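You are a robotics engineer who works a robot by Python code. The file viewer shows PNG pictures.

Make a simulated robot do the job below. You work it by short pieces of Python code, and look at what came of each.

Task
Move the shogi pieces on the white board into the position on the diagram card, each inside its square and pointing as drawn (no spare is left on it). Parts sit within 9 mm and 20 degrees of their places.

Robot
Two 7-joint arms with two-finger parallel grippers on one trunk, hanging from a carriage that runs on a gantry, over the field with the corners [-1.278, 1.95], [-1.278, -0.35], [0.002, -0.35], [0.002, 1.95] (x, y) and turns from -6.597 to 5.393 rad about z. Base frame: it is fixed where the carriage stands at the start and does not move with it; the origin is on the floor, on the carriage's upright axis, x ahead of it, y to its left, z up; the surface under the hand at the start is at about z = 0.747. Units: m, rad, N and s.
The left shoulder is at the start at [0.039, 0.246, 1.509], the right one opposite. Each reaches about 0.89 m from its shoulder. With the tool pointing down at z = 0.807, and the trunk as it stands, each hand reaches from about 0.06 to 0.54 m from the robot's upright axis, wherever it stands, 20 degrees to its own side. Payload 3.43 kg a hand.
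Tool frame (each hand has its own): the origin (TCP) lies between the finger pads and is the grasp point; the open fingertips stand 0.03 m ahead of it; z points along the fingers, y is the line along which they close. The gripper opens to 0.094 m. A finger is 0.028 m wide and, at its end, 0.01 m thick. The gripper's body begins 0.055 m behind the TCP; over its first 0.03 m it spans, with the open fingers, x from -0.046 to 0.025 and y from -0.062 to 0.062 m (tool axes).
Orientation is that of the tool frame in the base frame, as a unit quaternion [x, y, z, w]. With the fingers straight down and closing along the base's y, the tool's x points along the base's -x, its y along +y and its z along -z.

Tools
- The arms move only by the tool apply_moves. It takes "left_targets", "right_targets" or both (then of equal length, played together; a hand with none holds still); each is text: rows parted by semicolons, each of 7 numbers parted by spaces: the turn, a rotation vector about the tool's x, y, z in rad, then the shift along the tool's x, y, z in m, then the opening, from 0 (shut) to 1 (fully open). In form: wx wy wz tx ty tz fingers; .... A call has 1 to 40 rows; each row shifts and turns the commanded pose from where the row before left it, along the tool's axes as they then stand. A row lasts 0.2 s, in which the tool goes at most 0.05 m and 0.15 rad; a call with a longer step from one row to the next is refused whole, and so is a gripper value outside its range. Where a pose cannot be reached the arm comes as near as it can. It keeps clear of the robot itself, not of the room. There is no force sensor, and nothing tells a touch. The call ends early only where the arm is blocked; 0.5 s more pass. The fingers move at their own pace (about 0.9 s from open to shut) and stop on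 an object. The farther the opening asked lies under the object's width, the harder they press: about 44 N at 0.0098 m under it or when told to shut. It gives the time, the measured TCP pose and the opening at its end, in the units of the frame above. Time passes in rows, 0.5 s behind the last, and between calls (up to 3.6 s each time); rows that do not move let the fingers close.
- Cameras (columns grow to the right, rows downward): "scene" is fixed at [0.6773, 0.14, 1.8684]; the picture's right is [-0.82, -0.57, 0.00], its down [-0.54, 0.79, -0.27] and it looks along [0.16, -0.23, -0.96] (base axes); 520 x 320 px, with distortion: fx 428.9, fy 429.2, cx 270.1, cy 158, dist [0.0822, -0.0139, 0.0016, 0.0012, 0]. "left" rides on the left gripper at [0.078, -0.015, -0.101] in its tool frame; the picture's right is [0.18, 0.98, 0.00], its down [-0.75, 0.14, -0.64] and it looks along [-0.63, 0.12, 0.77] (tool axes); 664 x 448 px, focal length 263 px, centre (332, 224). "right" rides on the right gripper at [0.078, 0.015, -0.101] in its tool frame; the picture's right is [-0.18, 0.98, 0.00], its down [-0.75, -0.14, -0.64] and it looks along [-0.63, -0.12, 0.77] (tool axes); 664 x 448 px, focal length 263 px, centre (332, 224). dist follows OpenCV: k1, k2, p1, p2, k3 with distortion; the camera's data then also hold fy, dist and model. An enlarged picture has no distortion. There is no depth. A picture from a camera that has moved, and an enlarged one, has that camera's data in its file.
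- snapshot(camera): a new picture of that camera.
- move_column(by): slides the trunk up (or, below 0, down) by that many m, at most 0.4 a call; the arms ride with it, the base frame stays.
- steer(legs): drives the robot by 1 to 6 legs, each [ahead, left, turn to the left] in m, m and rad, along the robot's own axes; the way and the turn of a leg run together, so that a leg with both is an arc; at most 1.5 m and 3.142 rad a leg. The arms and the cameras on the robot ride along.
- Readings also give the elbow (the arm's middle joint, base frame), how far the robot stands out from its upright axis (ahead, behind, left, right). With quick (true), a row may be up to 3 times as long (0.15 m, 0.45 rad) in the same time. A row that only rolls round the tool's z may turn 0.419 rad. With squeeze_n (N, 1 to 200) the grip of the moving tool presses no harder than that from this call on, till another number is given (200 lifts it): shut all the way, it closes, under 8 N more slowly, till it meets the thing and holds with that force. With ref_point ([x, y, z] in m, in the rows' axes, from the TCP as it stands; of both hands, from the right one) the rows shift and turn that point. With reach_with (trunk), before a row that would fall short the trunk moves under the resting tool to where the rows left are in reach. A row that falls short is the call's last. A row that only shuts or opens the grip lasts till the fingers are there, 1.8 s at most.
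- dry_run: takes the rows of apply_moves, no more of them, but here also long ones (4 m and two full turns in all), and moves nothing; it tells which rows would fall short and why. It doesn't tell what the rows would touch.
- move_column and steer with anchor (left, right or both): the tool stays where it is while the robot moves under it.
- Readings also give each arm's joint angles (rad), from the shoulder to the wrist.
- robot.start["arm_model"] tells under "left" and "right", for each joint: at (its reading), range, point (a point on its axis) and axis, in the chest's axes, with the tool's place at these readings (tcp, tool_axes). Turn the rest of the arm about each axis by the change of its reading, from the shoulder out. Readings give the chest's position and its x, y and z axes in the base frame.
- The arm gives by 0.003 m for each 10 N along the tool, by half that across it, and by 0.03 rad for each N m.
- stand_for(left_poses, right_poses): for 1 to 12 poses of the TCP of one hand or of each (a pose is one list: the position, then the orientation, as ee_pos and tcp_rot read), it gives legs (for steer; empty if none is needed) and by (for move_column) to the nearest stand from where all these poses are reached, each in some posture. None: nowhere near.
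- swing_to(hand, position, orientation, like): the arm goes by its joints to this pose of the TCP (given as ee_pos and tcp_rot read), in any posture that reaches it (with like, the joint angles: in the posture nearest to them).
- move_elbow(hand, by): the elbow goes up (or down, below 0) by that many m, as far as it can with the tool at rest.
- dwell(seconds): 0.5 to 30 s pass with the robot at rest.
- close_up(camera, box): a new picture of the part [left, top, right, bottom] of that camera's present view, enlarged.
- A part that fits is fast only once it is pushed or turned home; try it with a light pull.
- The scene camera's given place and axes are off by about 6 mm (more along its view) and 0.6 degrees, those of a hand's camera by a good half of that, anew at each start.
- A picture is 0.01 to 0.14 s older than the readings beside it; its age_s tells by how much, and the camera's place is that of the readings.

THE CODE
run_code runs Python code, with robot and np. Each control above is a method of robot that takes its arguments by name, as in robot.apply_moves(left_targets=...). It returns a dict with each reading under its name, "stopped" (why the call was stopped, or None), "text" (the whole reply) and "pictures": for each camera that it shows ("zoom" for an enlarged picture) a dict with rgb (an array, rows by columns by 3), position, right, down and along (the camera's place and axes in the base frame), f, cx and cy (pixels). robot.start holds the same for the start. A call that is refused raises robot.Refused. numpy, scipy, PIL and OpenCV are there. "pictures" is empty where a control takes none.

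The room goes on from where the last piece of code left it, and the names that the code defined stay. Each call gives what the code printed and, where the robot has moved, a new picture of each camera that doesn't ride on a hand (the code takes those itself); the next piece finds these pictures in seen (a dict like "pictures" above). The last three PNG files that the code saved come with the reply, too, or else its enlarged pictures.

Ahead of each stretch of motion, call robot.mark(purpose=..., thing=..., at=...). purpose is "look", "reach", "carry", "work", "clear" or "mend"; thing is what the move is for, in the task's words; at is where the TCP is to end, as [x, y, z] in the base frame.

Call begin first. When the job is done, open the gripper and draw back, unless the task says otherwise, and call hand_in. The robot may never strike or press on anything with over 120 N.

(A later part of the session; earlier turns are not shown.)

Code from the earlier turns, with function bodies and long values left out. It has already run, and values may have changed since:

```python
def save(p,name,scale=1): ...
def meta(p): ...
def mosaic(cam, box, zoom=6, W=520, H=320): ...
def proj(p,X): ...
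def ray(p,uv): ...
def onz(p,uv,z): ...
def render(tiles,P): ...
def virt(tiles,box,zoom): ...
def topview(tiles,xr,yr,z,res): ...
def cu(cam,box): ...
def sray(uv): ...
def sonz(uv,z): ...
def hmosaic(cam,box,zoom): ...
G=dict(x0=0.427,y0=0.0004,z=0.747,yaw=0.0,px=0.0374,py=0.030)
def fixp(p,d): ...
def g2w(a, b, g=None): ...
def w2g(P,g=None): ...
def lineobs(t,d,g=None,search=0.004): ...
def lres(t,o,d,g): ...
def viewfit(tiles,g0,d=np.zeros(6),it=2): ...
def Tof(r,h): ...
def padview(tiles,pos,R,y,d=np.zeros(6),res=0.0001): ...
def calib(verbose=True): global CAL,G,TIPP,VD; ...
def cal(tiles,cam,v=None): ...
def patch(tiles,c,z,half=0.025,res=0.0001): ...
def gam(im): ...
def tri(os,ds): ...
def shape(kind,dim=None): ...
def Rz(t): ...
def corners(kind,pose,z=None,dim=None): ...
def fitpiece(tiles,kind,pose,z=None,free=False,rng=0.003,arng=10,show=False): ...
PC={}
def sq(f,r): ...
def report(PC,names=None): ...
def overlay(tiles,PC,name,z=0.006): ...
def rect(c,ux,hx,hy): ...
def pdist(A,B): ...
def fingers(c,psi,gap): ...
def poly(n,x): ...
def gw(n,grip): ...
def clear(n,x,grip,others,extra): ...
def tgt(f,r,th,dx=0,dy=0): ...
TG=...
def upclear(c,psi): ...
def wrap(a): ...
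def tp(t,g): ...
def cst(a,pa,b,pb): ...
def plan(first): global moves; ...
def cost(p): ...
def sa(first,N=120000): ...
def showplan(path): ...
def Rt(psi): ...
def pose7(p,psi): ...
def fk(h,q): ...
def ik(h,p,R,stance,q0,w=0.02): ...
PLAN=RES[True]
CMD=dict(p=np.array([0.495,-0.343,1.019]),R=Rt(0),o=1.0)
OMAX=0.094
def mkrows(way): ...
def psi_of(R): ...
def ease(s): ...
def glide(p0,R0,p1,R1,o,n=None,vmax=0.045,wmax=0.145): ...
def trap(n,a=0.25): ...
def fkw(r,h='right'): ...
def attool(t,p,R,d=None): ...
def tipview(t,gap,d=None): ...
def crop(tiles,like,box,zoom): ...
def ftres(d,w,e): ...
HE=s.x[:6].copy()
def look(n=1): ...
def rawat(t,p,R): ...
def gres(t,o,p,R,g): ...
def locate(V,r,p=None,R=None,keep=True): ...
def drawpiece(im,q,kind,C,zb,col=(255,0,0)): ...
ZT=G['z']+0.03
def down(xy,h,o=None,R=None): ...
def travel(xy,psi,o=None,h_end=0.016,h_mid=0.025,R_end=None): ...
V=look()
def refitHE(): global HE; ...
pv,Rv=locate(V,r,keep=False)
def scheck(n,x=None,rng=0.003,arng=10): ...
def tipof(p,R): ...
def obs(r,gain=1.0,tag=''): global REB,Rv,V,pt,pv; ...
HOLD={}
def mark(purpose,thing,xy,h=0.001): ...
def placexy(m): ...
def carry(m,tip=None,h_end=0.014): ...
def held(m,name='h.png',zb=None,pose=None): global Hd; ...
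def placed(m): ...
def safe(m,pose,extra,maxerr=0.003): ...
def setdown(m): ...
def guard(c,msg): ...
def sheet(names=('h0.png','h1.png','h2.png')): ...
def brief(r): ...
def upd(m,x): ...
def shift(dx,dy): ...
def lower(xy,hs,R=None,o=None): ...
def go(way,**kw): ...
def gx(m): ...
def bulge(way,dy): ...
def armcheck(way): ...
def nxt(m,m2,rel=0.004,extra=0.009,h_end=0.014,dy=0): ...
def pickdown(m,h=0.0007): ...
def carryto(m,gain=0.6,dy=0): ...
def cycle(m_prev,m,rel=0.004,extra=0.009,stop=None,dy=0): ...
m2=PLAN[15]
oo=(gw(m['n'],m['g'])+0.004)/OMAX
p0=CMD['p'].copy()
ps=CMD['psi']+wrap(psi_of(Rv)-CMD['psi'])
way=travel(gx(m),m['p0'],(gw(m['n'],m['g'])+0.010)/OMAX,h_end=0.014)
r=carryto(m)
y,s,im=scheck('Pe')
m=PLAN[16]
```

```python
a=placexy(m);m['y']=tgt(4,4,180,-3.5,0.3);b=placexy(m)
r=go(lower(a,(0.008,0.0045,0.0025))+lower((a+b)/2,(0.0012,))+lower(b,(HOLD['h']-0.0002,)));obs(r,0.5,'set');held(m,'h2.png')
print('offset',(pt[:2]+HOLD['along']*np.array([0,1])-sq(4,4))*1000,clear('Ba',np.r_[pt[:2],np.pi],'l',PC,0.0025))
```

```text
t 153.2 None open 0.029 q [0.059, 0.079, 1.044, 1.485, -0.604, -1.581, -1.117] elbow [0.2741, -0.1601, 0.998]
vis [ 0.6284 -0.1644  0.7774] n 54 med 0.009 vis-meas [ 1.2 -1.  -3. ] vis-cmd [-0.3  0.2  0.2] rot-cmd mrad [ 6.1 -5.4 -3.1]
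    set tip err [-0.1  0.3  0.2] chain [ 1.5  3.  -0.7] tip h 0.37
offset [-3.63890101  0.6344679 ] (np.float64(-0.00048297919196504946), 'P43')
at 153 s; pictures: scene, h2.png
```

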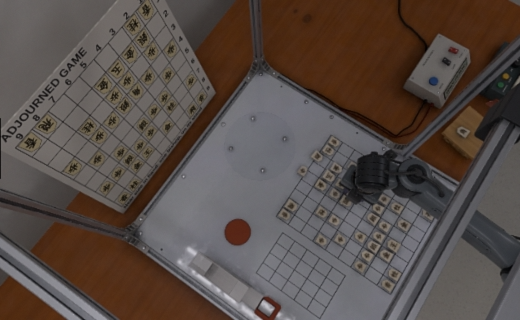

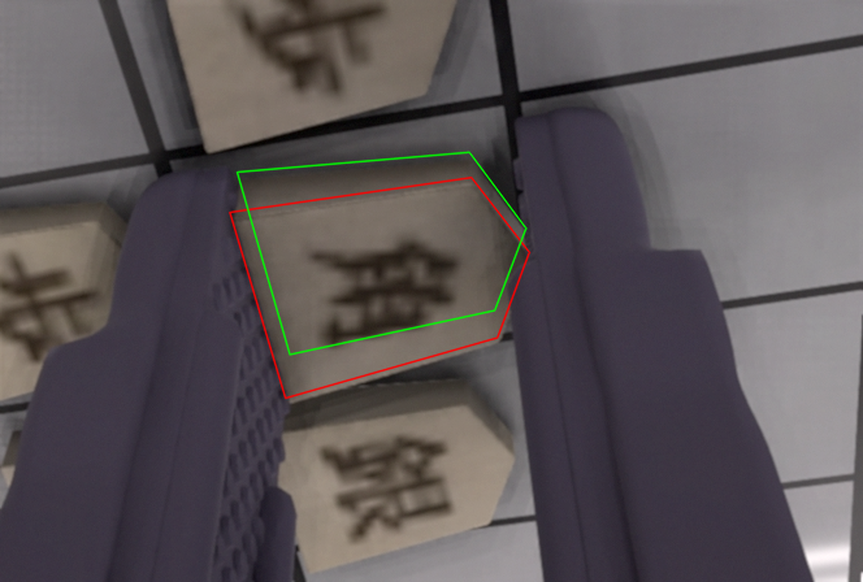

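```python
PLAN[17]['y']=tgt(6,4,180,0,0.5)
cycle(PLAN[16],PLAN[17],rel=0.0028,extra=0.010,stop='carry');m=PLAN[17]
print('hover err',(pt[:2]-placexy(m))*1000)
cV=[attool(t,pv,Rv,HE) for t in V]
for n in ('Pc','Na'):
    print(n,((fitpiece(cV,n[0],PC[n],rng=0.001,arng=0)[0]-PC[n])*1000).round(1))
```

```text
upright clearance {'fore': 88, 'j5': 88, 'j6': 119, 'hand': 43} q end [ 0.4   0.41  0.79  0.87  0.16 -1.43 -0.17]
placed Ba 44 off [-3.6  0.6]
t 157.2 None open 0.0365 q [0.391, 0.398, 0.799, 0.901, 0.155, -1.445, -0.161] elbow [0.4132, -0.1428, 1.0575]
vis [ 0.7716 -0.142   0.7907] n 32 med 0.005 vis-meas [ 1.2 -2.  -3.4] vis-cmd [-0.6 -0.  -0.3] rot-cmd mrad [ 4.3 -4.8 -0.7]
    hover tip err [-0.5  0.1 -0.3] chain [ 1.1  2.9 -1.2] tip h 13.69
   clearance 14.7 Sb
t 158.2 None open 0.0365 q [0.403, 0.407, 0.803, 0.845, 0.148, -1.401, -0.161] elbow [0.4167, -0.1396, 1.0602]
vis [ 0.7718 -0.1428  0.7785] n 31 med 0.003 vis-meas [ 1.8 -1.6 -2. ] vis-cmd [-0.3 -0.8  0.8] rot-cmd mrad [ 4.6 -6.1  0.2]
    pick tip err [-0.1 -0.6  0.8] chain [ 1.1  2.3 -0.2] tip h 1.50
   upright clearance {'fore': 151, 'j5': 185, 'j6': 178, 'hand': 136} q end [ 0.14  0.14  0.58  1.4   1.1  -1.61  0.77]
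t 162.7 None open 0.0258 q [0.136, 0.138, 0.574, 1.407, 1.086, -1.625, 0.791] elbow [0.3088, -0.1327, 0.9997]
vis [ 0.6324 -0.1045  0.7903] n 90 med 0.008 vis-meas [ 1.9 -1.7 -3.3] vis-cmd [ 0.1  0.2 -0.7] rot-cmd mrad [5.  2.2 1.5]
    hover tip err [ 0.   0.3 -0.7] chain [ 1.2  2.9 -1.3] tip h 13.30
   opening-width -0.7
hover err [0.01597276 0.31188466]
Pc [ 0.1 -0.1 -3.5]
Na [-0.   0.  -2.6]
at 163 s; pictures: scene, h0.png, h1.png
```

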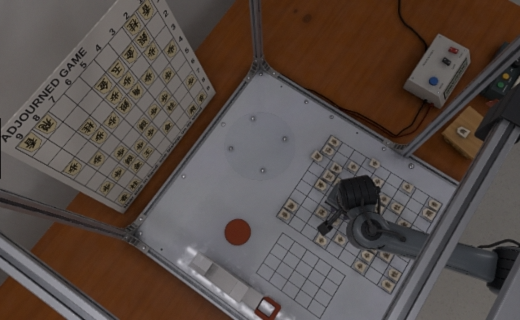

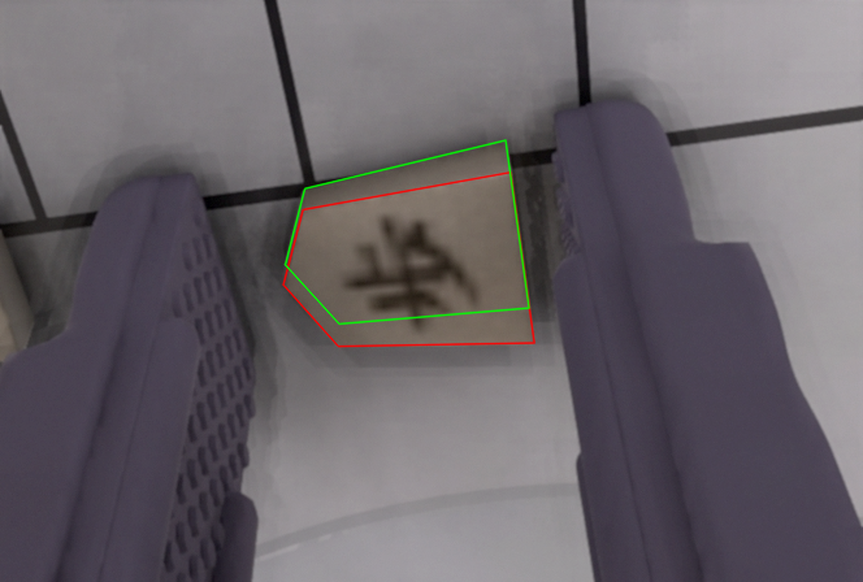

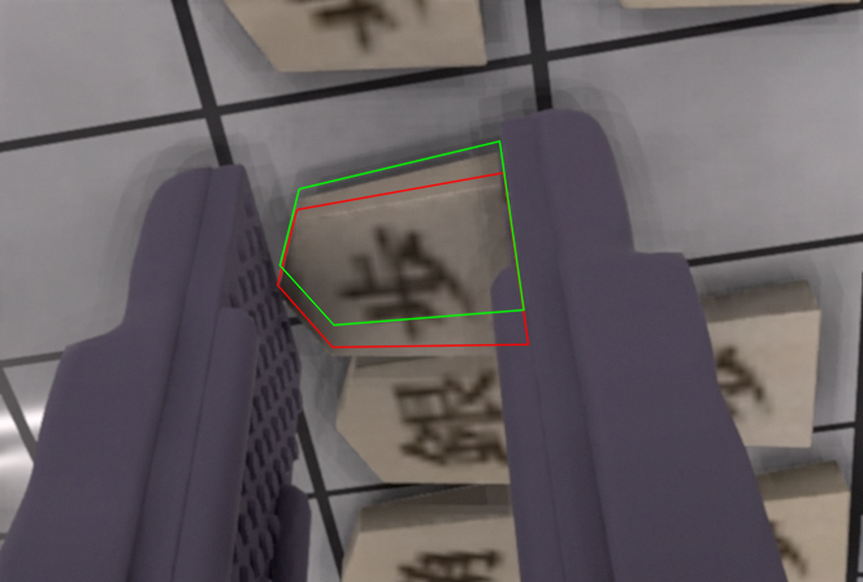

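```python
HOLD['h']=0.0007;HOLD['along']+=0.0004
setdown(m)
for n in ('G32','Sb','N21','P23','P14'):
    y,s,im=scheck(n,rng=0.001,arng=0)
```

```text
clearance 3.7 Sa
t 163.9 None open 0.0258 q [0.166, 0.106, 0.627, 1.37, 1.056, -1.566, 0.771] elbow [0.3039, -0.1197, 1.0065]
vis [ 0.6329 -0.1044  0.778 ] n 69 med 0.007 vis-meas [ 1.6  0.  -3.2] vis-cmd [ 0.6 -0.1  0.6] rot-cmd mrad [5.3 2.8 3. ]
    set tip err [0.5 0.  0.6] chain [ 1.7  2.8 -0.5] tip h 0.97
G32 d mm [0. 0.] d deg -0.1 score 4.78
Sb d mm [ 0.1 -0. ] d deg -0.0 score 4.51
N21 d mm [0.1 0. ] d deg -0.2 score 4.68
P23 d mm [ 0. -0.] d deg -0.1 score 4.39
P14 d mm [-0.  0.] d deg 0.2 score 4.29
at 164 s; pictures: scene, h2.png
```

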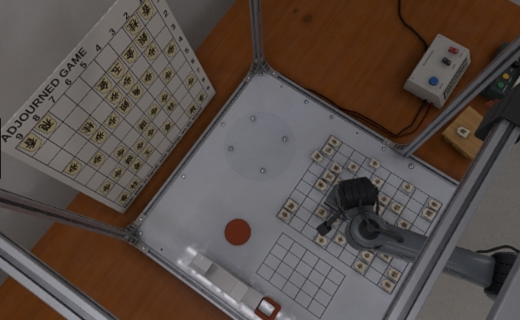

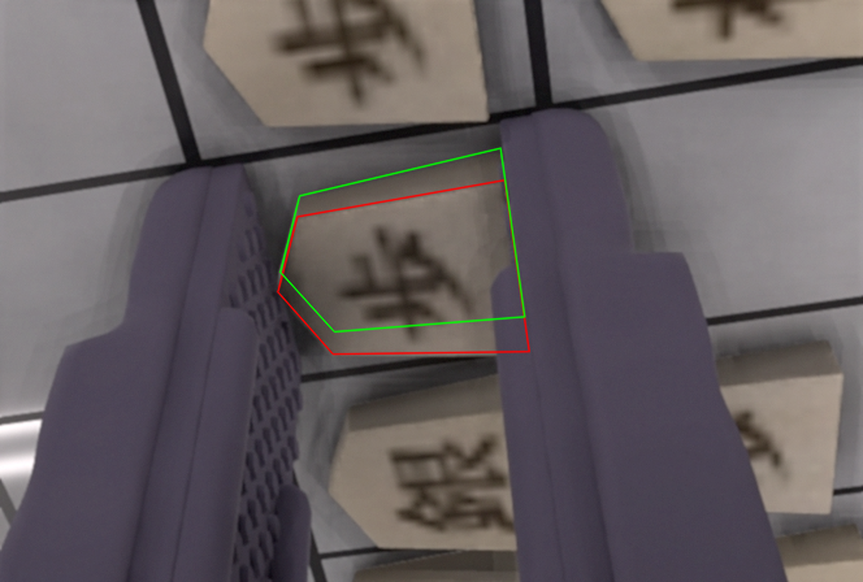

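```python
m=PLAN[18];m['p0']=m['p1']=np.radians(-89.0);m['gx']=np.array([0.7003,-0.1970]);m['y']=tgt(3,2,181,-1.0,-1.2)
r=nxt(PLAN[17],m,rel=0.003,extra=0.009,h_end=0.0125);obs(r,0.6,'hover');guard(pt[2]-ZT>0.0085,'low');print((pt[:2]-gx(m))*1000)
if abs(pt[1]-gx(m)[1])>0.0015:
    r=go(lower(gx(m),(0.0105,0.0095)));obs(r,0.7,'low');guard(np.linalg.norm(pt[:2]-gx(m))<0.0018,'off')
r=pickdown(m)
```

```text
upright clearance {'fore': 150, 'j5': 161, 'j6': 125, 'hand': 83} q end [ 0.28  0.27  0.88  1.14  0.86 -1.5   0.68]
placed Pa 64 off [0.5 0.5]
t 165.8 None open 0.0378 q [0.284, 0.26, 0.881, 1.152, 0.881, -1.501, 0.663] elbow [0.3671, -0.1384, 1.0263]
vis [ 0.699  -0.1963  0.787 ] n 50 med 0.006 vis-meas [ 2.3 -0.8 -2.7] vis-cmd [-1.3  0.7 -2.5] rot-cmd mrad [ 5.2 -4.8 -4.5]
    hover tip err [-1.1  0.9 -2.5] chain [ 0.3  3.7 -3.3] tip h 9.97
[-1.13089747  0.86999925]
   clearance 2.7 K42
t 166.8 None open 0.0378 q [0.304, 0.257, 0.913, 1.117, 0.852, -1.459, 0.66] elbow [0.3672, -0.1288, 1.0286]
vis [ 0.7001 -0.1977  0.7775] n 46 med 0.006 vis-meas [ 1.7 -1.3 -2.1] vis-cmd [-0.2 -0.7 -0.3] rot-cmd mrad [ 3.  -5.3  2.9]
    pick tip err [-0.1 -0.6 -0.3] chain [ 0.7  2.7 -2.6] tip h 0.42
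at 167 s; pictures: scene, h0.png
```

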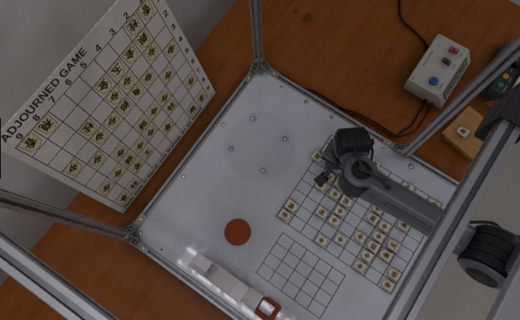

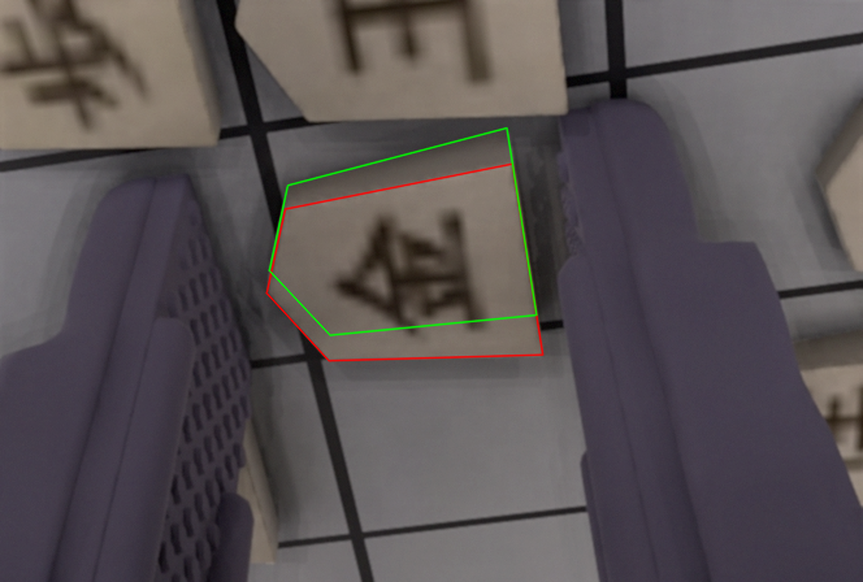

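```python
ux=np.array([np.cos(m['p0']),np.sin(m['p0'])]);HOLD.update(along=float((m['x'][:2]-pt[:2])@ux),h=pt[2]-ZT)
mark('carry','gold into square 32',m['y'])
og=(gw('G32','l')-0.0035)/OMAX;a=CMD['p'][:2].copy();b=placexy(m)
r=go([(CMD['p'].copy(),CMD['R'],og)]+lower(a+0.2*(b-a),(0.002,),o=og)+lower(a+0.8*(b-a),(0.002,),o=og)+lower(b,(0.0008,HOLD['h']-0.0002),o=og));obs(r,0.5,'set');held(m,'h2.png')
guard(np.linalg.norm(pt[:2]-b)<0.0025,'off')
PLAN[19]['y']=tgt(2,2,180,-1.6,-1.0)
cycle(PLAN[18],PLAN[19],rel=0.003,extra=0.009,stop='carry');m=PLAN[19]
print('hover err',(pt[:2]-placexy(m))*1000)
cV=[attool(t,pv,Rv,HE) for t in V]
for n in ('G32','K42'):
    y,s,_=fitpiece(cV,n[0],PC[n],rng=0.001,arng=0);print(n,((y-PC[n])*1000).round(1),s)
```

```text
t 168.6 None open 0.0278 q [0.321, 0.271, 0.916, 1.087, 0.84, -1.449, 0.667] elbow [0.377, -0.1278, 1.0328]
vis [ 0.7061 -0.1974  0.7775] n 50 med 0.007 vis-meas [ 1.1 -0.1 -2.1] vis-cmd [ 0.  -0.4  0.2] rot-cmd mrad [ 3.  -5.1  2.6]
    set tip err [ 0.2 -0.3  0.2] chain [ 0.9  2.7 -2.2] tip h 0.44
   upright clearance {'fore': 150, 'j5': 163, 'j6': 129, 'hand': 83} q end [ 0.49  0.42  0.92  0.79  0.77 -1.35  0.83]
placed G32 32 off [-0.8 -1.5]
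t 170.3 None open 0.0382 q [0.494, 0.424, 0.929, 0.785, 0.78, -1.346, 0.812] elbow [0.4364, -0.1275, 1.0767]
vis [ 0.7619 -0.198   0.7902] n 39 med 0.007 vis-meas [ 2.  -0.5 -2.3] vis-cmd [ 1.8 -1.8 -0.8] rot-cmd mrad [5.8 2.  4.3]
    hover tip err [ 1.7 -1.6 -0.8] chain [ 2.5  1.2 -3.2] tip h 13.16
   clearance 9.3 G32
t 171.4 None open 0.0382 q [0.501, 0.417, 0.955, 0.757, 0.752, -1.304, 0.824] elbow [0.4378, -0.1313, 1.0773]
vis [ 0.7598 -0.1959  0.7781] n 27 med 0.006 vis-meas [ 1.5 -1.  -1.7] vis-cmd [-0.3  0.2  0.4] rot-cmd mrad [5.9 0.1 4.9]
    pick tip err [-0.3  0.4  0.4] chain [ 1.5  2.3 -2.4] tip h 1.08
   upright clearance {'fore': 128, 'j5': 139, 'j6': 109, 'hand': 60} q end [ 0.29  0.31  0.94  1.1   0.84 -1.49  0.65]
t 173.6 None open 0.0276 q [0.284, 0.297, 0.935, 1.124, 0.876, -1.499, 0.625] elbow [0.3739, -0.144, 1.0334]
vis [ 0.7035 -0.2252  0.7905] n 56 med 0.009 vis-meas [ 1.1 -1.3 -2.8] vis-cmd [-2.   0.9 -0.5] rot-cmd mrad [ 3.7 -7.  -2.1]
    hover tip err [-1.8  1.  -0.5] chain [-0.1  3.1 -3.1] tip h 13.49
   opening-width -0.9
hover err [-1.79058455  0.99805075]
G32 [   -0.1     0.6 -6290. ] 4.353641375148846
K42 [ 0.  -0.1  9.7] 5.273061119224628
at 174 s; pictures: scene, h2.png, h0.png, h1.png
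```

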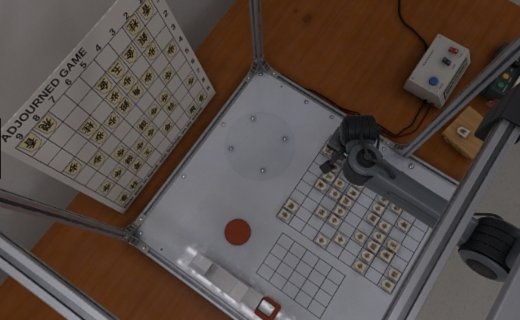

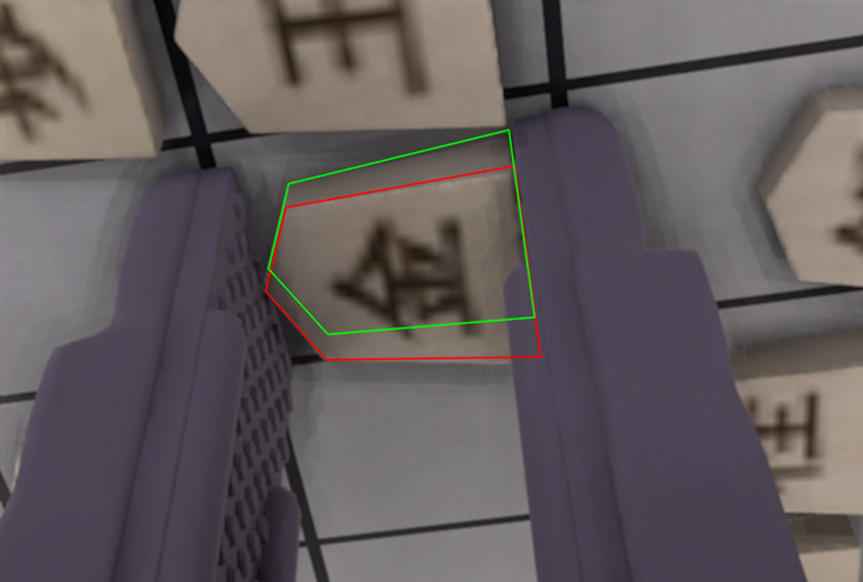

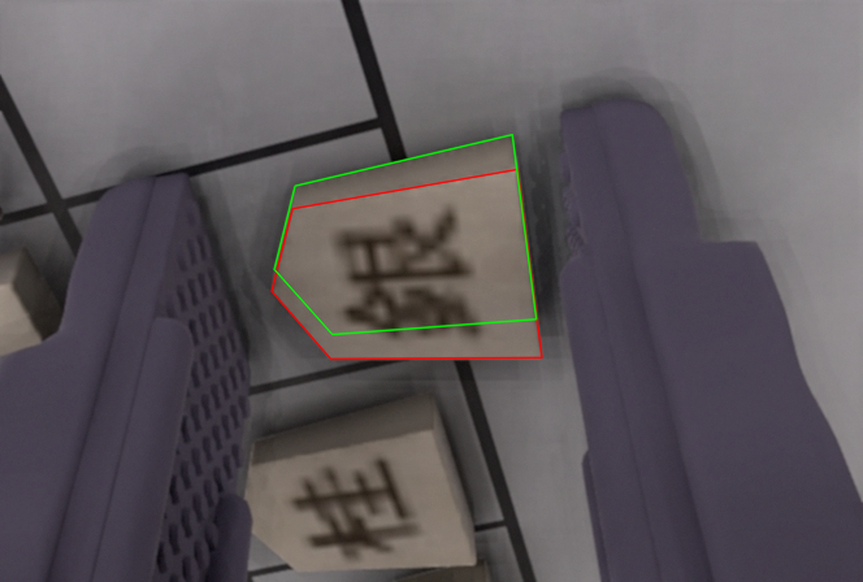

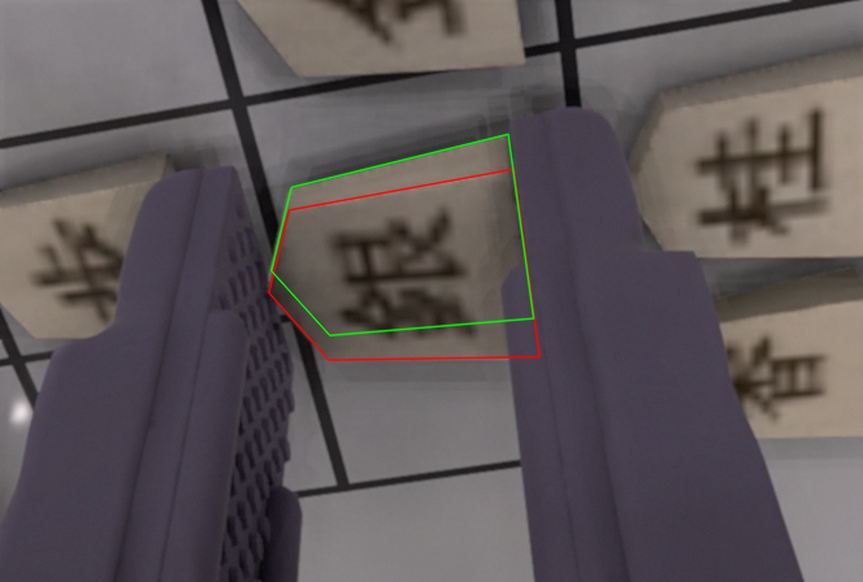

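```python
a=np.array([0.7056,placexy(m)[1]])
r=go(lower(a,(0.011,0.008,0.0058)));obs(r,0.8,'low');held(m,'h1.png')
print(pt.round(4),'room to P23 %.1f, to N21 %.1f'%((pt[0]-0.0239-0.6788)*1000,(0.7306-pt[0]-0.0239)*1000))
```

```text
t 174.7 None open 0.0276 q [0.304, 0.3, 0.96, 1.086, 0.852, -1.464, 0.63] elbow [0.3783, -0.1421, 1.0358]
vis [ 0.7057 -0.2268  0.7824] n 40 med 0.008 vis-meas [ 2.2  0.4 -2.5] vis-cmd [ 0.1 -0.7 -0.5] rot-cmd mrad [ 1.2 -2.1 -2.2]
    low tip err [ 0.1 -0.6 -0.5] chain [ 0.7  2.1 -3.4] tip h 5.33
[ 0.7057 -0.2267  0.7824] room to P23 3.0, to N21 1.0
at 175 s; pictures: scene, h1.png
```

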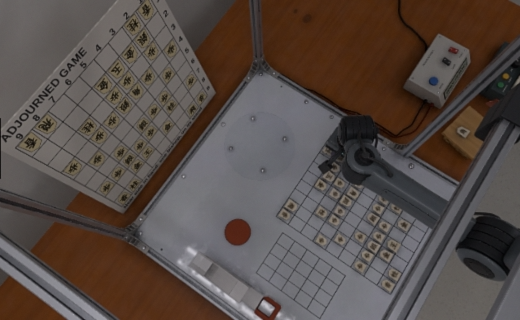

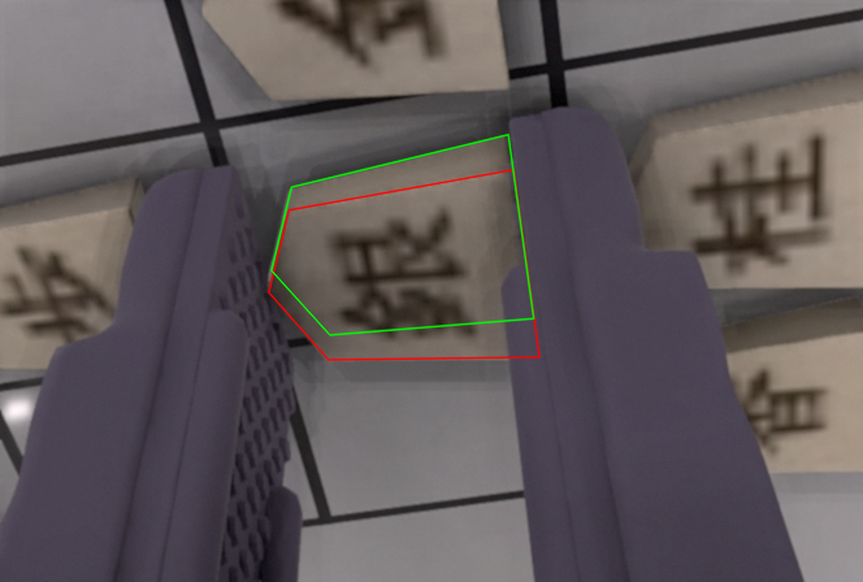

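```python
a=np.array([0.7047,placexy(m)[1]])
r=go(lower(a,(0.0045,0.002,HOLD['h']-0.0003)));obs(r,0.5,'set');held(m,'h2.png')
print(pt.round(4),'room to P23 %.1f, to N21 %.1f'%((pt[0]-0.0239-0.6788)*1000,(0.7306-pt[0]-0.0239)*1000))
m2=PLAN[20]
for dy,lean in ((0,0),(0.006,0)):
    c=m2['x'][:2]+[0,dy];print(dy,upclear(c,m2['p0']),armcheck([(np.r_[c,ZT+0.001],Rt(m2['p0']),0.4)]),clear('P14',np.r_[c,m2['x'][2]],'l',PC,0.009),clear('P14',np.r_[m2['y'][:2]+[0,dy],np.pi],'l',PC,0.004))
z=cu('scene',[310,100,430,175]);save(gam(z['rgb']),'s.png',2)
```

```text
t 175.4 None open 0.0276 q [0.309, 0.297, 0.969, 1.077, 0.845, -1.45, 0.63] elbow [0.3783, -0.1407, 1.0319]
vis [ 0.7045 -0.226   0.7783] n 43 med 0.008 vis-meas [ 1.5 -1.7 -2.8] vis-cmd [-0.2  0.2  0.5] rot-cmd mrad [ 1.7 -1.2 -2.4]
    set tip err [-0.2  0.2  0.5] chain [ 0.5  2.4 -2.8] tip h 1.28
[ 0.7045 -0.2259  0.7783] room to P23 1.8, to N21 2.2
   upright clearance {'fore': 88, 'j5': 88, 'j6': 23, 'hand': 13} q end [ 0.1   0.15  1.03  1.39  0.87 -1.56  0.52]
0 0.0125843136922138 0.0125843136922138 (np.float64(0.01605341522809045), 'P23') (np.float64(0.006659079979578902), 'P23')
   upright clearance {'fore': 93, 'j5': 93, 'j6': 29, 'hand': 19} q end [ 0.1   0.14  1.01  1.39  0.87 -1.56  0.52]
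0.006 0.018584313692213805 0.018584313692213805 (np.float64(0.010081858515803066), 'P23') (np.float64(0.0006875232672915177), 'P23')
at 175 s; pictures: scene, h2.png, s.png
```

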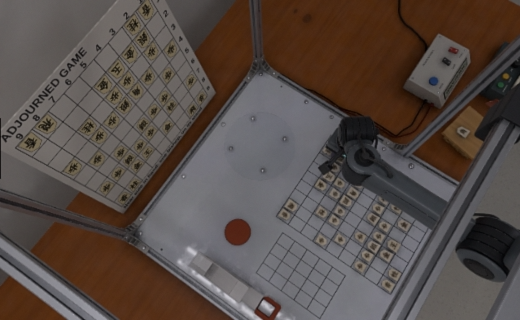

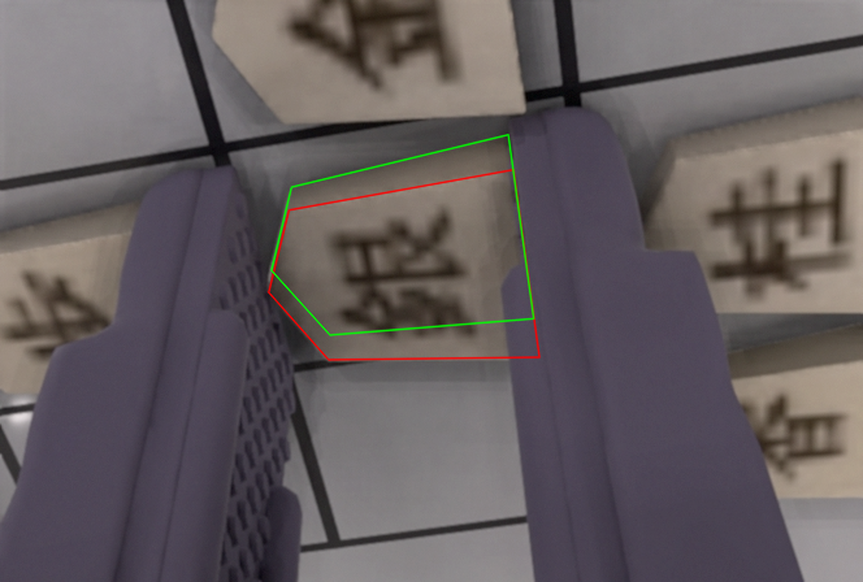

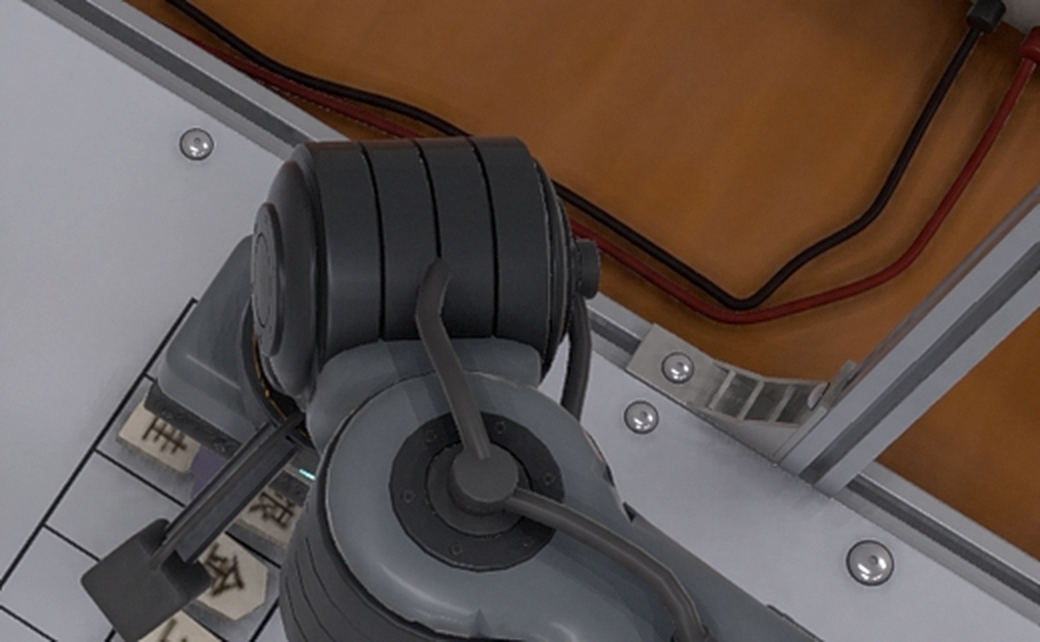

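```python
m=PLAN[20];m['gx']=m['x'][:2]+[0,0.0032];m['y']=tgt(1,4,180,0,-0.5)
r=nxt(PLAN[19],m,rel=0.0026,extra=0.010,h_end=0.013);obs(r,0.6,'hover');guard(pt[2]-ZT>0.008 and np.linalg.norm(pt[:2]-gx(m))<0.004,'off')
r=pickdown(m)
```

```text
upright clearance {'fore': 91, 'j5': 91, 'j6': 26, 'hand': 16} q end [ 0.07  0.16  0.98  1.42  0.91 -1.61  0.52]
placed Sb 22 off [-2.6 -0.8]
t 177.1 None open 0.0364 q [0.065, 0.152, 0.97, 1.443, 0.939, -1.618, 0.501] elbow [0.2971, -0.1679, 1.0012]
vis [ 0.6219 -0.2592  0.7906] n 72 med 0.005 vis-meas [ 1.7 -1.7 -3. ] vis-cmd [-0.9  3.   0.6] rot-cmd mrad [ 4.  -7.8 -1.3]
    hover tip err [-0.7  3.1  0.6] chain [-0.1  5.4 -2.5] tip h 13.58
   clearance 12.8 P23
t 178.2 None open 0.0364 q [0.099, 0.145, 1.019, 1.398, 0.911, -1.567, 0.48] elbow [0.3006, -0.1606, 1.0013]
vis [ 0.6232 -0.2639  0.7782] n 58 med 0.006 vis-meas [ 0.9 -0.6 -2.6] vis-cmd [ 0.4 -1.7  0.5] rot-cmd mrad [ 3.  -5.3 -2. ]
    pick tip err [ 0.5 -1.6  0.5] chain [ 0.7  2.5 -2.2] tip h 1.21
at 178 s; pictures: scene, h0.png
```

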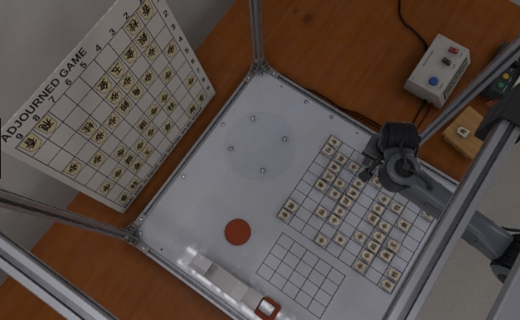

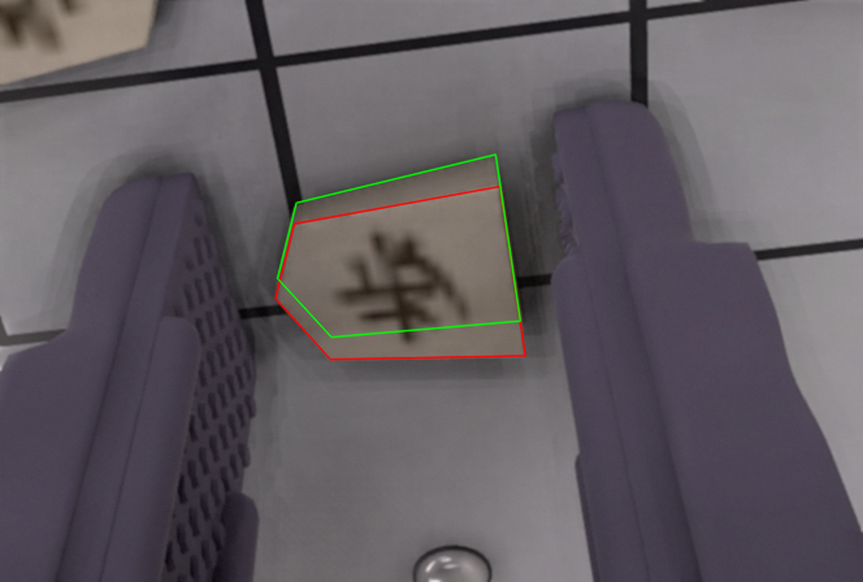

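```python
ux=np.array([np.cos(m['p0']),np.sin(m['p0'])]);HOLD.update(along=float((m['x'][:2]-pt[:2])@ux),h=pt[2]-ZT)
mark('carry','pawn into square 14',m['y'])
og=(gw('P14','l')-0.0035)/OMAX;a=CMD['p'][:2].copy();b=placexy(m)
way=[(CMD['p'].copy(),CMD['R'],og)]+[(np.r_[a+s*(b-a),ZT+h],Rt(m['p0']+s*(m['p1']-m['p0'])),og) for s,h in((0.1,0.004),(0.5,0.005),(0.9,0.0035),(1,0.0015),(1,HOLD['h']-0.0004))]
r=go(way);obs(r,0.5,'set');held(m,'h2.png');print((pt[:2]-b)*1000,clear('P14',np.r_[pt[:2],np.pi],'l',PC,0.005))
```

```text
t 180.0 None open 0.0258 q [0.126, 0.164, 1.0, 1.36, 0.934, -1.553, 0.524] elbow [0.3107, -0.1557, 1.0049]
vis [ 0.6333 -0.2554  0.7779] n 59 med 0.005 vis-meas [ 0.9 -1.3 -2.7] vis-cmd [ 1.2 -1.   0.1] rot-cmd mrad [ 2.7 -5.1 -0.5]
    set tip err [ 1.4 -0.9  0.1] chain [ 1.8  2.4 -2.4] tip h 0.90
[ 1.36937148 -0.94550056] (np.float64(0.00636884882583344), 'P23')
at 180 s; pictures: scene, h2.png
```

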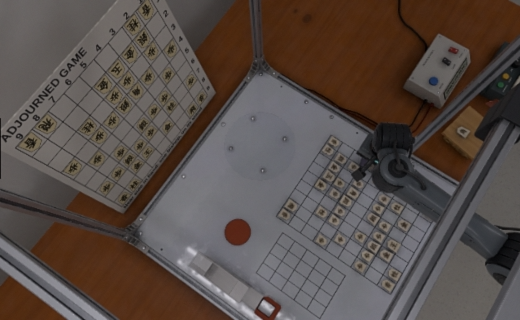

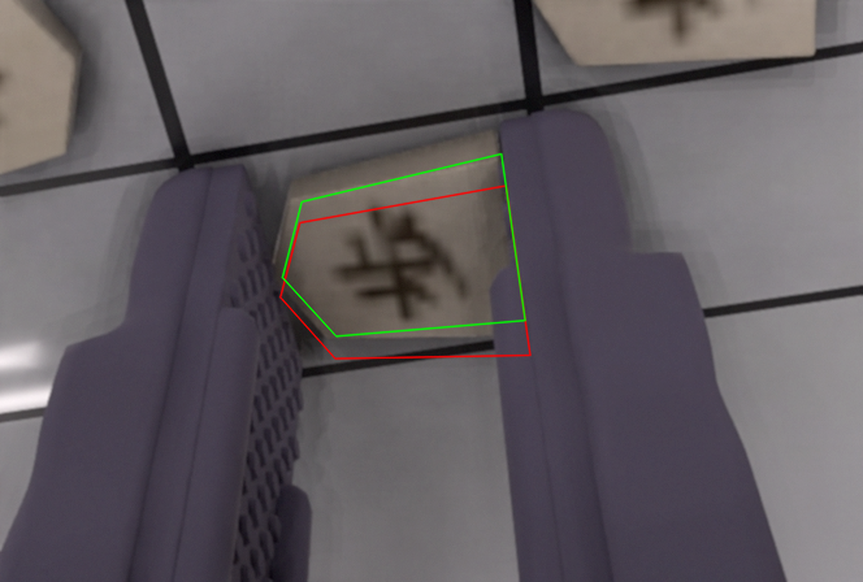

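```python
placed(m);PC['P14'][1]+=0.0025
robot.mark(purpose='clear',thing='shogi board',at=[0.48,-0.21,0.99])
oo=(gw('P14','l')+0.006)/OMAX;p0=CMD['p'].copy();R_=CMD['R']
way=[(p0,R_,oo)]+lower(p0[:2],(0.006,0.017),o=oo)
a=np.r_[p0[:2],ZT+0.02];b=np.array([0.61,-0.20,ZT+0.055]);c=np.array([0.48,-0.21,ZT+0.06])
for i,s in enumerate(trap(7)): way.append(((1-s)**2*a+2*s*(1-s)*b+s*s*c,R_,oo if i<2 else 1.0))
guard(armcheck(way)>0.015,'upright');d=robot.dry_run(right_targets=mkrows(way))['text'];guard('every row' in d,d)
r=go(way)
r=robot.move_column(by=0.15);brief(r);print(r['right_ee_pos'],r['left_ee_pos'])
TF=cal(mosaic('scene',[245,120,455,320]),'scene')
FIN={}
goal={m['n']:m['t'] for m in PLAN}
worst=0
for n in PC:
    x,s,_=fitpiece(TF,n[0],PC[n],rng=0.002,arng=5);FIN[n]=x
    t=goal.get(n,n[1:]);f,rk=int(t[0]),int(t[1]);th=np.radians(TG[t][3]) if t in TG else (np.pi if rk<5 else 0)
    d=(x[:2]-sq(f,rk))*1000;a_,b_=w2g(corners(n[0],x));mg=min((a_-(9-rk)).min()*37.46,((10-rk)-a_).min()*37.46,(b_-(9-f)).min()*30,((10-f)-b_).min()*30)
    print(t,n[0],'off',d.round(1),'ang %.1f'%np.degrees(wrap(x[2]-th)),'margin %.1f'%mg,'score %.1f'%s)
print(len(FIN))
save(gam(topview(TF,[0.40,0.80],[-0.31,0.09],G['z']+0.006,0.00033)),'final.png')
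save(gam(cu('scene',[430,105,490,160])['rgb']),'stand.png',1.5)
```

```text
placed P14 14 off [ 1.4 -1.4]
   upright clearance {'fore': 99, 'j5': 99, 'j6': 38, 'hand': 26} q end [-0.4  -0.01  0.61  2.02  1.12 -1.82  0.78]
t 182.8 None open 0.094 q [-0.403, -0.023, 0.627, 2.032, 1.129, -1.813, 0.757] elbow [0.149, -0.2447, 1.0076]
t 185.2 None open 0.094 q [-0.405, -0.014, 0.62, 2.028, 1.141, -1.819, 0.754] elbow [0.1551, -0.2461, 1.1564]
[0.4762, -0.2122, 0.9879] [0.1177, 0.2971, 1.0562]
91 L off [ 1.  -0.8] ang 0.1 margin 3.3 score 4.8
54 S off [0.9 0.2] ang 0.1 margin 2.8 score 4.9
64 P off [0.2 1.3] ang 0.1 margin 2.7 score 4.7
22 S off [-2.8 -0.6] ang -0.0 margin 1.7 score 4.6
21 N off [ 0.8 -2.2] ang -1.0 margin 0.9 score 4.7
11 L off [ 0.  -1.6] ang 0.8 margin 2.7 score 4.7
52 G off [2.9 0.2] ang 0.9 margin 1.3 score 5.0
42 K off [-2.5 -1.6] ang 0.7 margin 0.9 score 5.0
32 G off [-0.9 -0.9] ang 0.8 margin 2.3 score 4.9
46 P off [0.1 0.2] ang 0.0 margin 3.9 score 5.0
74 P off [-0.2 -0.6] ang -0.0 margin 3.4 score 4.9
53 P off [-2.5 -0.3] ang -2.0 margin 3.0 score 4.7
43 P off [ 2.4 -1.9] ang -0.1 margin 2.2 score 5.0
23 P off [-5.4 -0.5] ang 0.1 margin 0.1 score 4.6
36 P off [-0.6  0.2] ang 0.1 margin 3.9 score 4.6
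73 N off [0.2 0.5] ang -0.8 margin 3.1 score 4.8
37 N off [-1.1  0.6] ang 0.4 margin 2.9 score 4.7
94 P off [0.4 1.1] ang -0.0 margin 2.9 score 4.9
34 P off [-1.7  1.4] ang -2.0 margin 3.0 score 4.6
14 P off [0.5 1.3] ang 0.2 margin 2.6 score 4.4
25 P off [-1.  -0.7] ang 0.5 margin 3.2 score 4.6
29 R off [ 0.3 -1.1] ang -0.0 margin 1.5 score 4.8
76 P off [ 1.4 -1.9] ang 1.4 margin 1.7 score 4.8
97 P off [2.3 0.3] ang 0.1 margin 3.2 score 4.8
87 P off [ 0.7 -1.6] ang 0.0 margin 2.4 score 5.1
67 P off [0.7 1.1] ang 0.1 margin 3.0 score 4.9
57 P off [1.5 0.1] ang 1.1 margin 3.8 score 4.8
17 P off [ 3.  -2.1] ang 2.1 margin 1.4 score 4.6
81 R off [-0.2  0.3] ang -0.0 margin 2.3 score 4.9
56 S off [-1.9 -0.7] ang -4.2 margin 1.8 score 4.8
99 L off [-0.4  0.3] ang -1.6 margin 3.4 score 4.9
89 N off [-1.  -0.7] ang 2.5 margin 2.1 score 4.7
78 G off [0.2 0.8] ang 0.9 margin 2.4 score 4.9
68 K off [-2.7 -0.8] ang -0.2 margin 1.0 score 5.1
48 G off [ 0.7 -0.1] ang 0.5 margin 2.7 score 4.6
77 S off [-0.6 -0.1] ang 0.6 margin 2.8 score 5.1
19 L off [-0. -0.] ang -1.1 margin 3.8 score 4.6
44 B off [-3.6  1.5] ang -0.1 margin 0.3 score 4.8
85 P off [-0.3  2.4] ang 0.1 margin 1.6 score 4.7
39
at 185 s; pictures: scene, final.png, stand.png
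```

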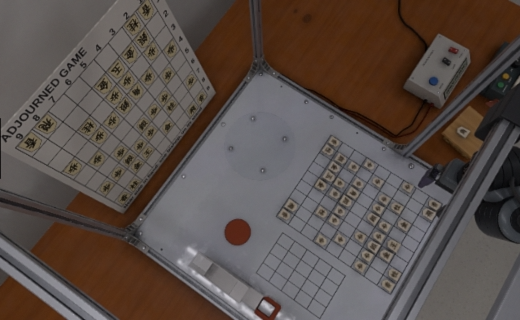

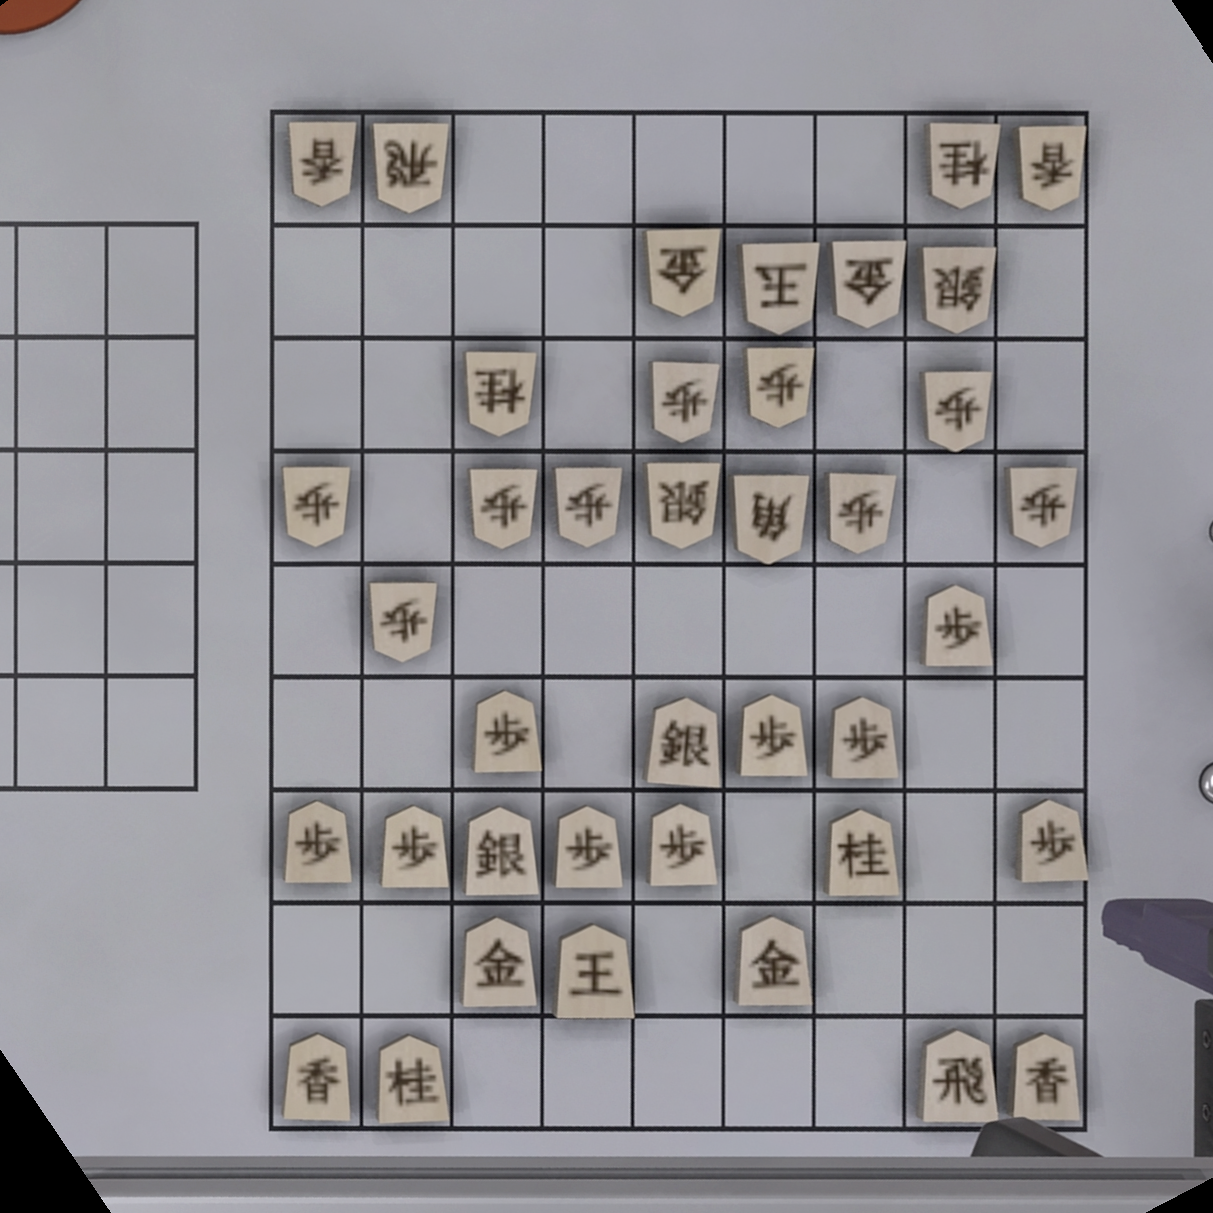

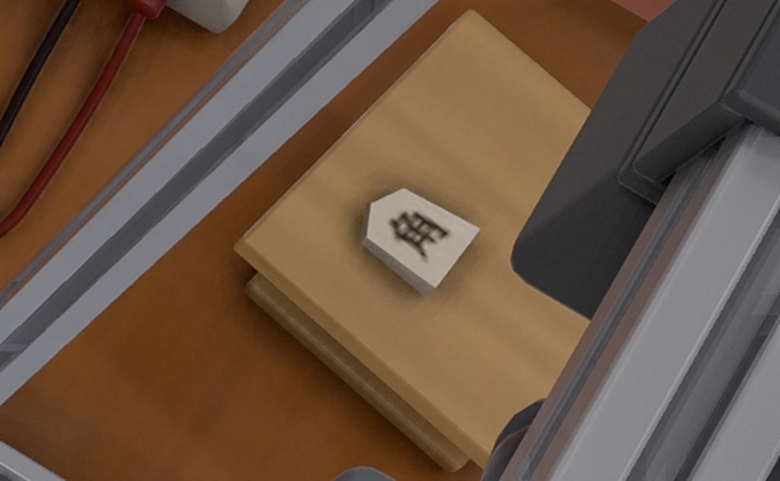

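```python
p=robot.snapshot(camera='left')['pictures']['left'];save(p,'l.png',1.3)
p=robot.snapshot(camera='right')['pictures']['right'];save(p,'r.png',1.3)
T=cal([cu('scene',[420,105,506,158])],'scene');print(fitpiece(T,'B',[0.4806,-0.4609,-0.1],z=0.770,rng=0.002))
```

```text
(array([ 0.48054888, -0.46100724, -0.10308048]), np.float64(3.7648425387398414), array([24.78, 29.5 ,  8.2 ]))
at 185 s; pictures: l.png, r.png
```

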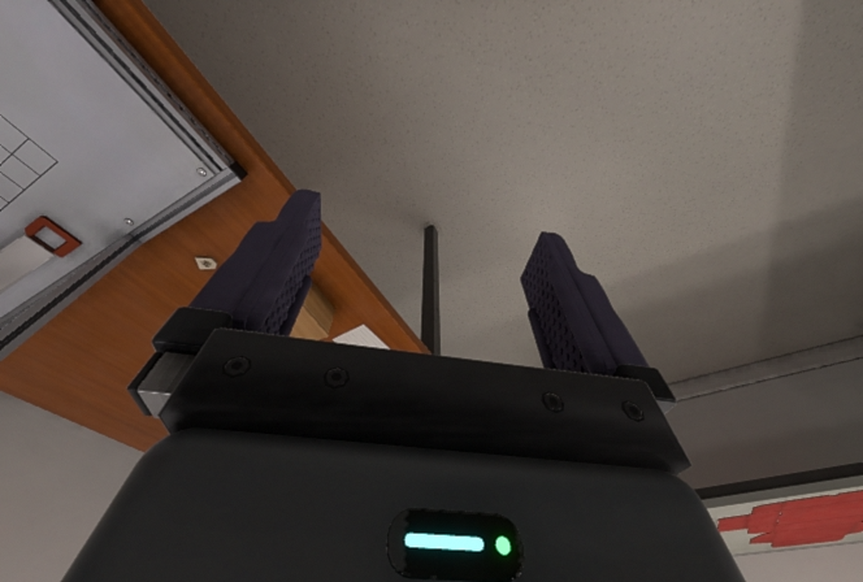

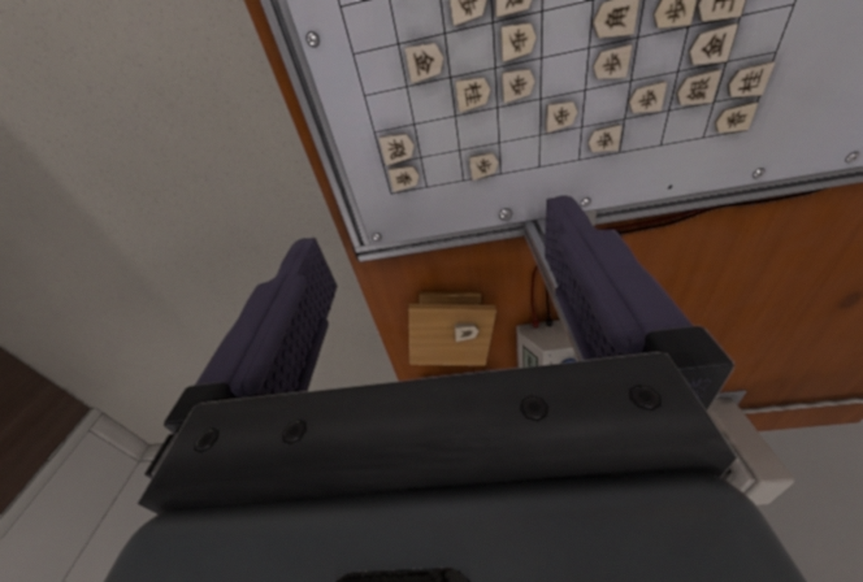

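Request:
hand_in()

```text
Handed in.
```

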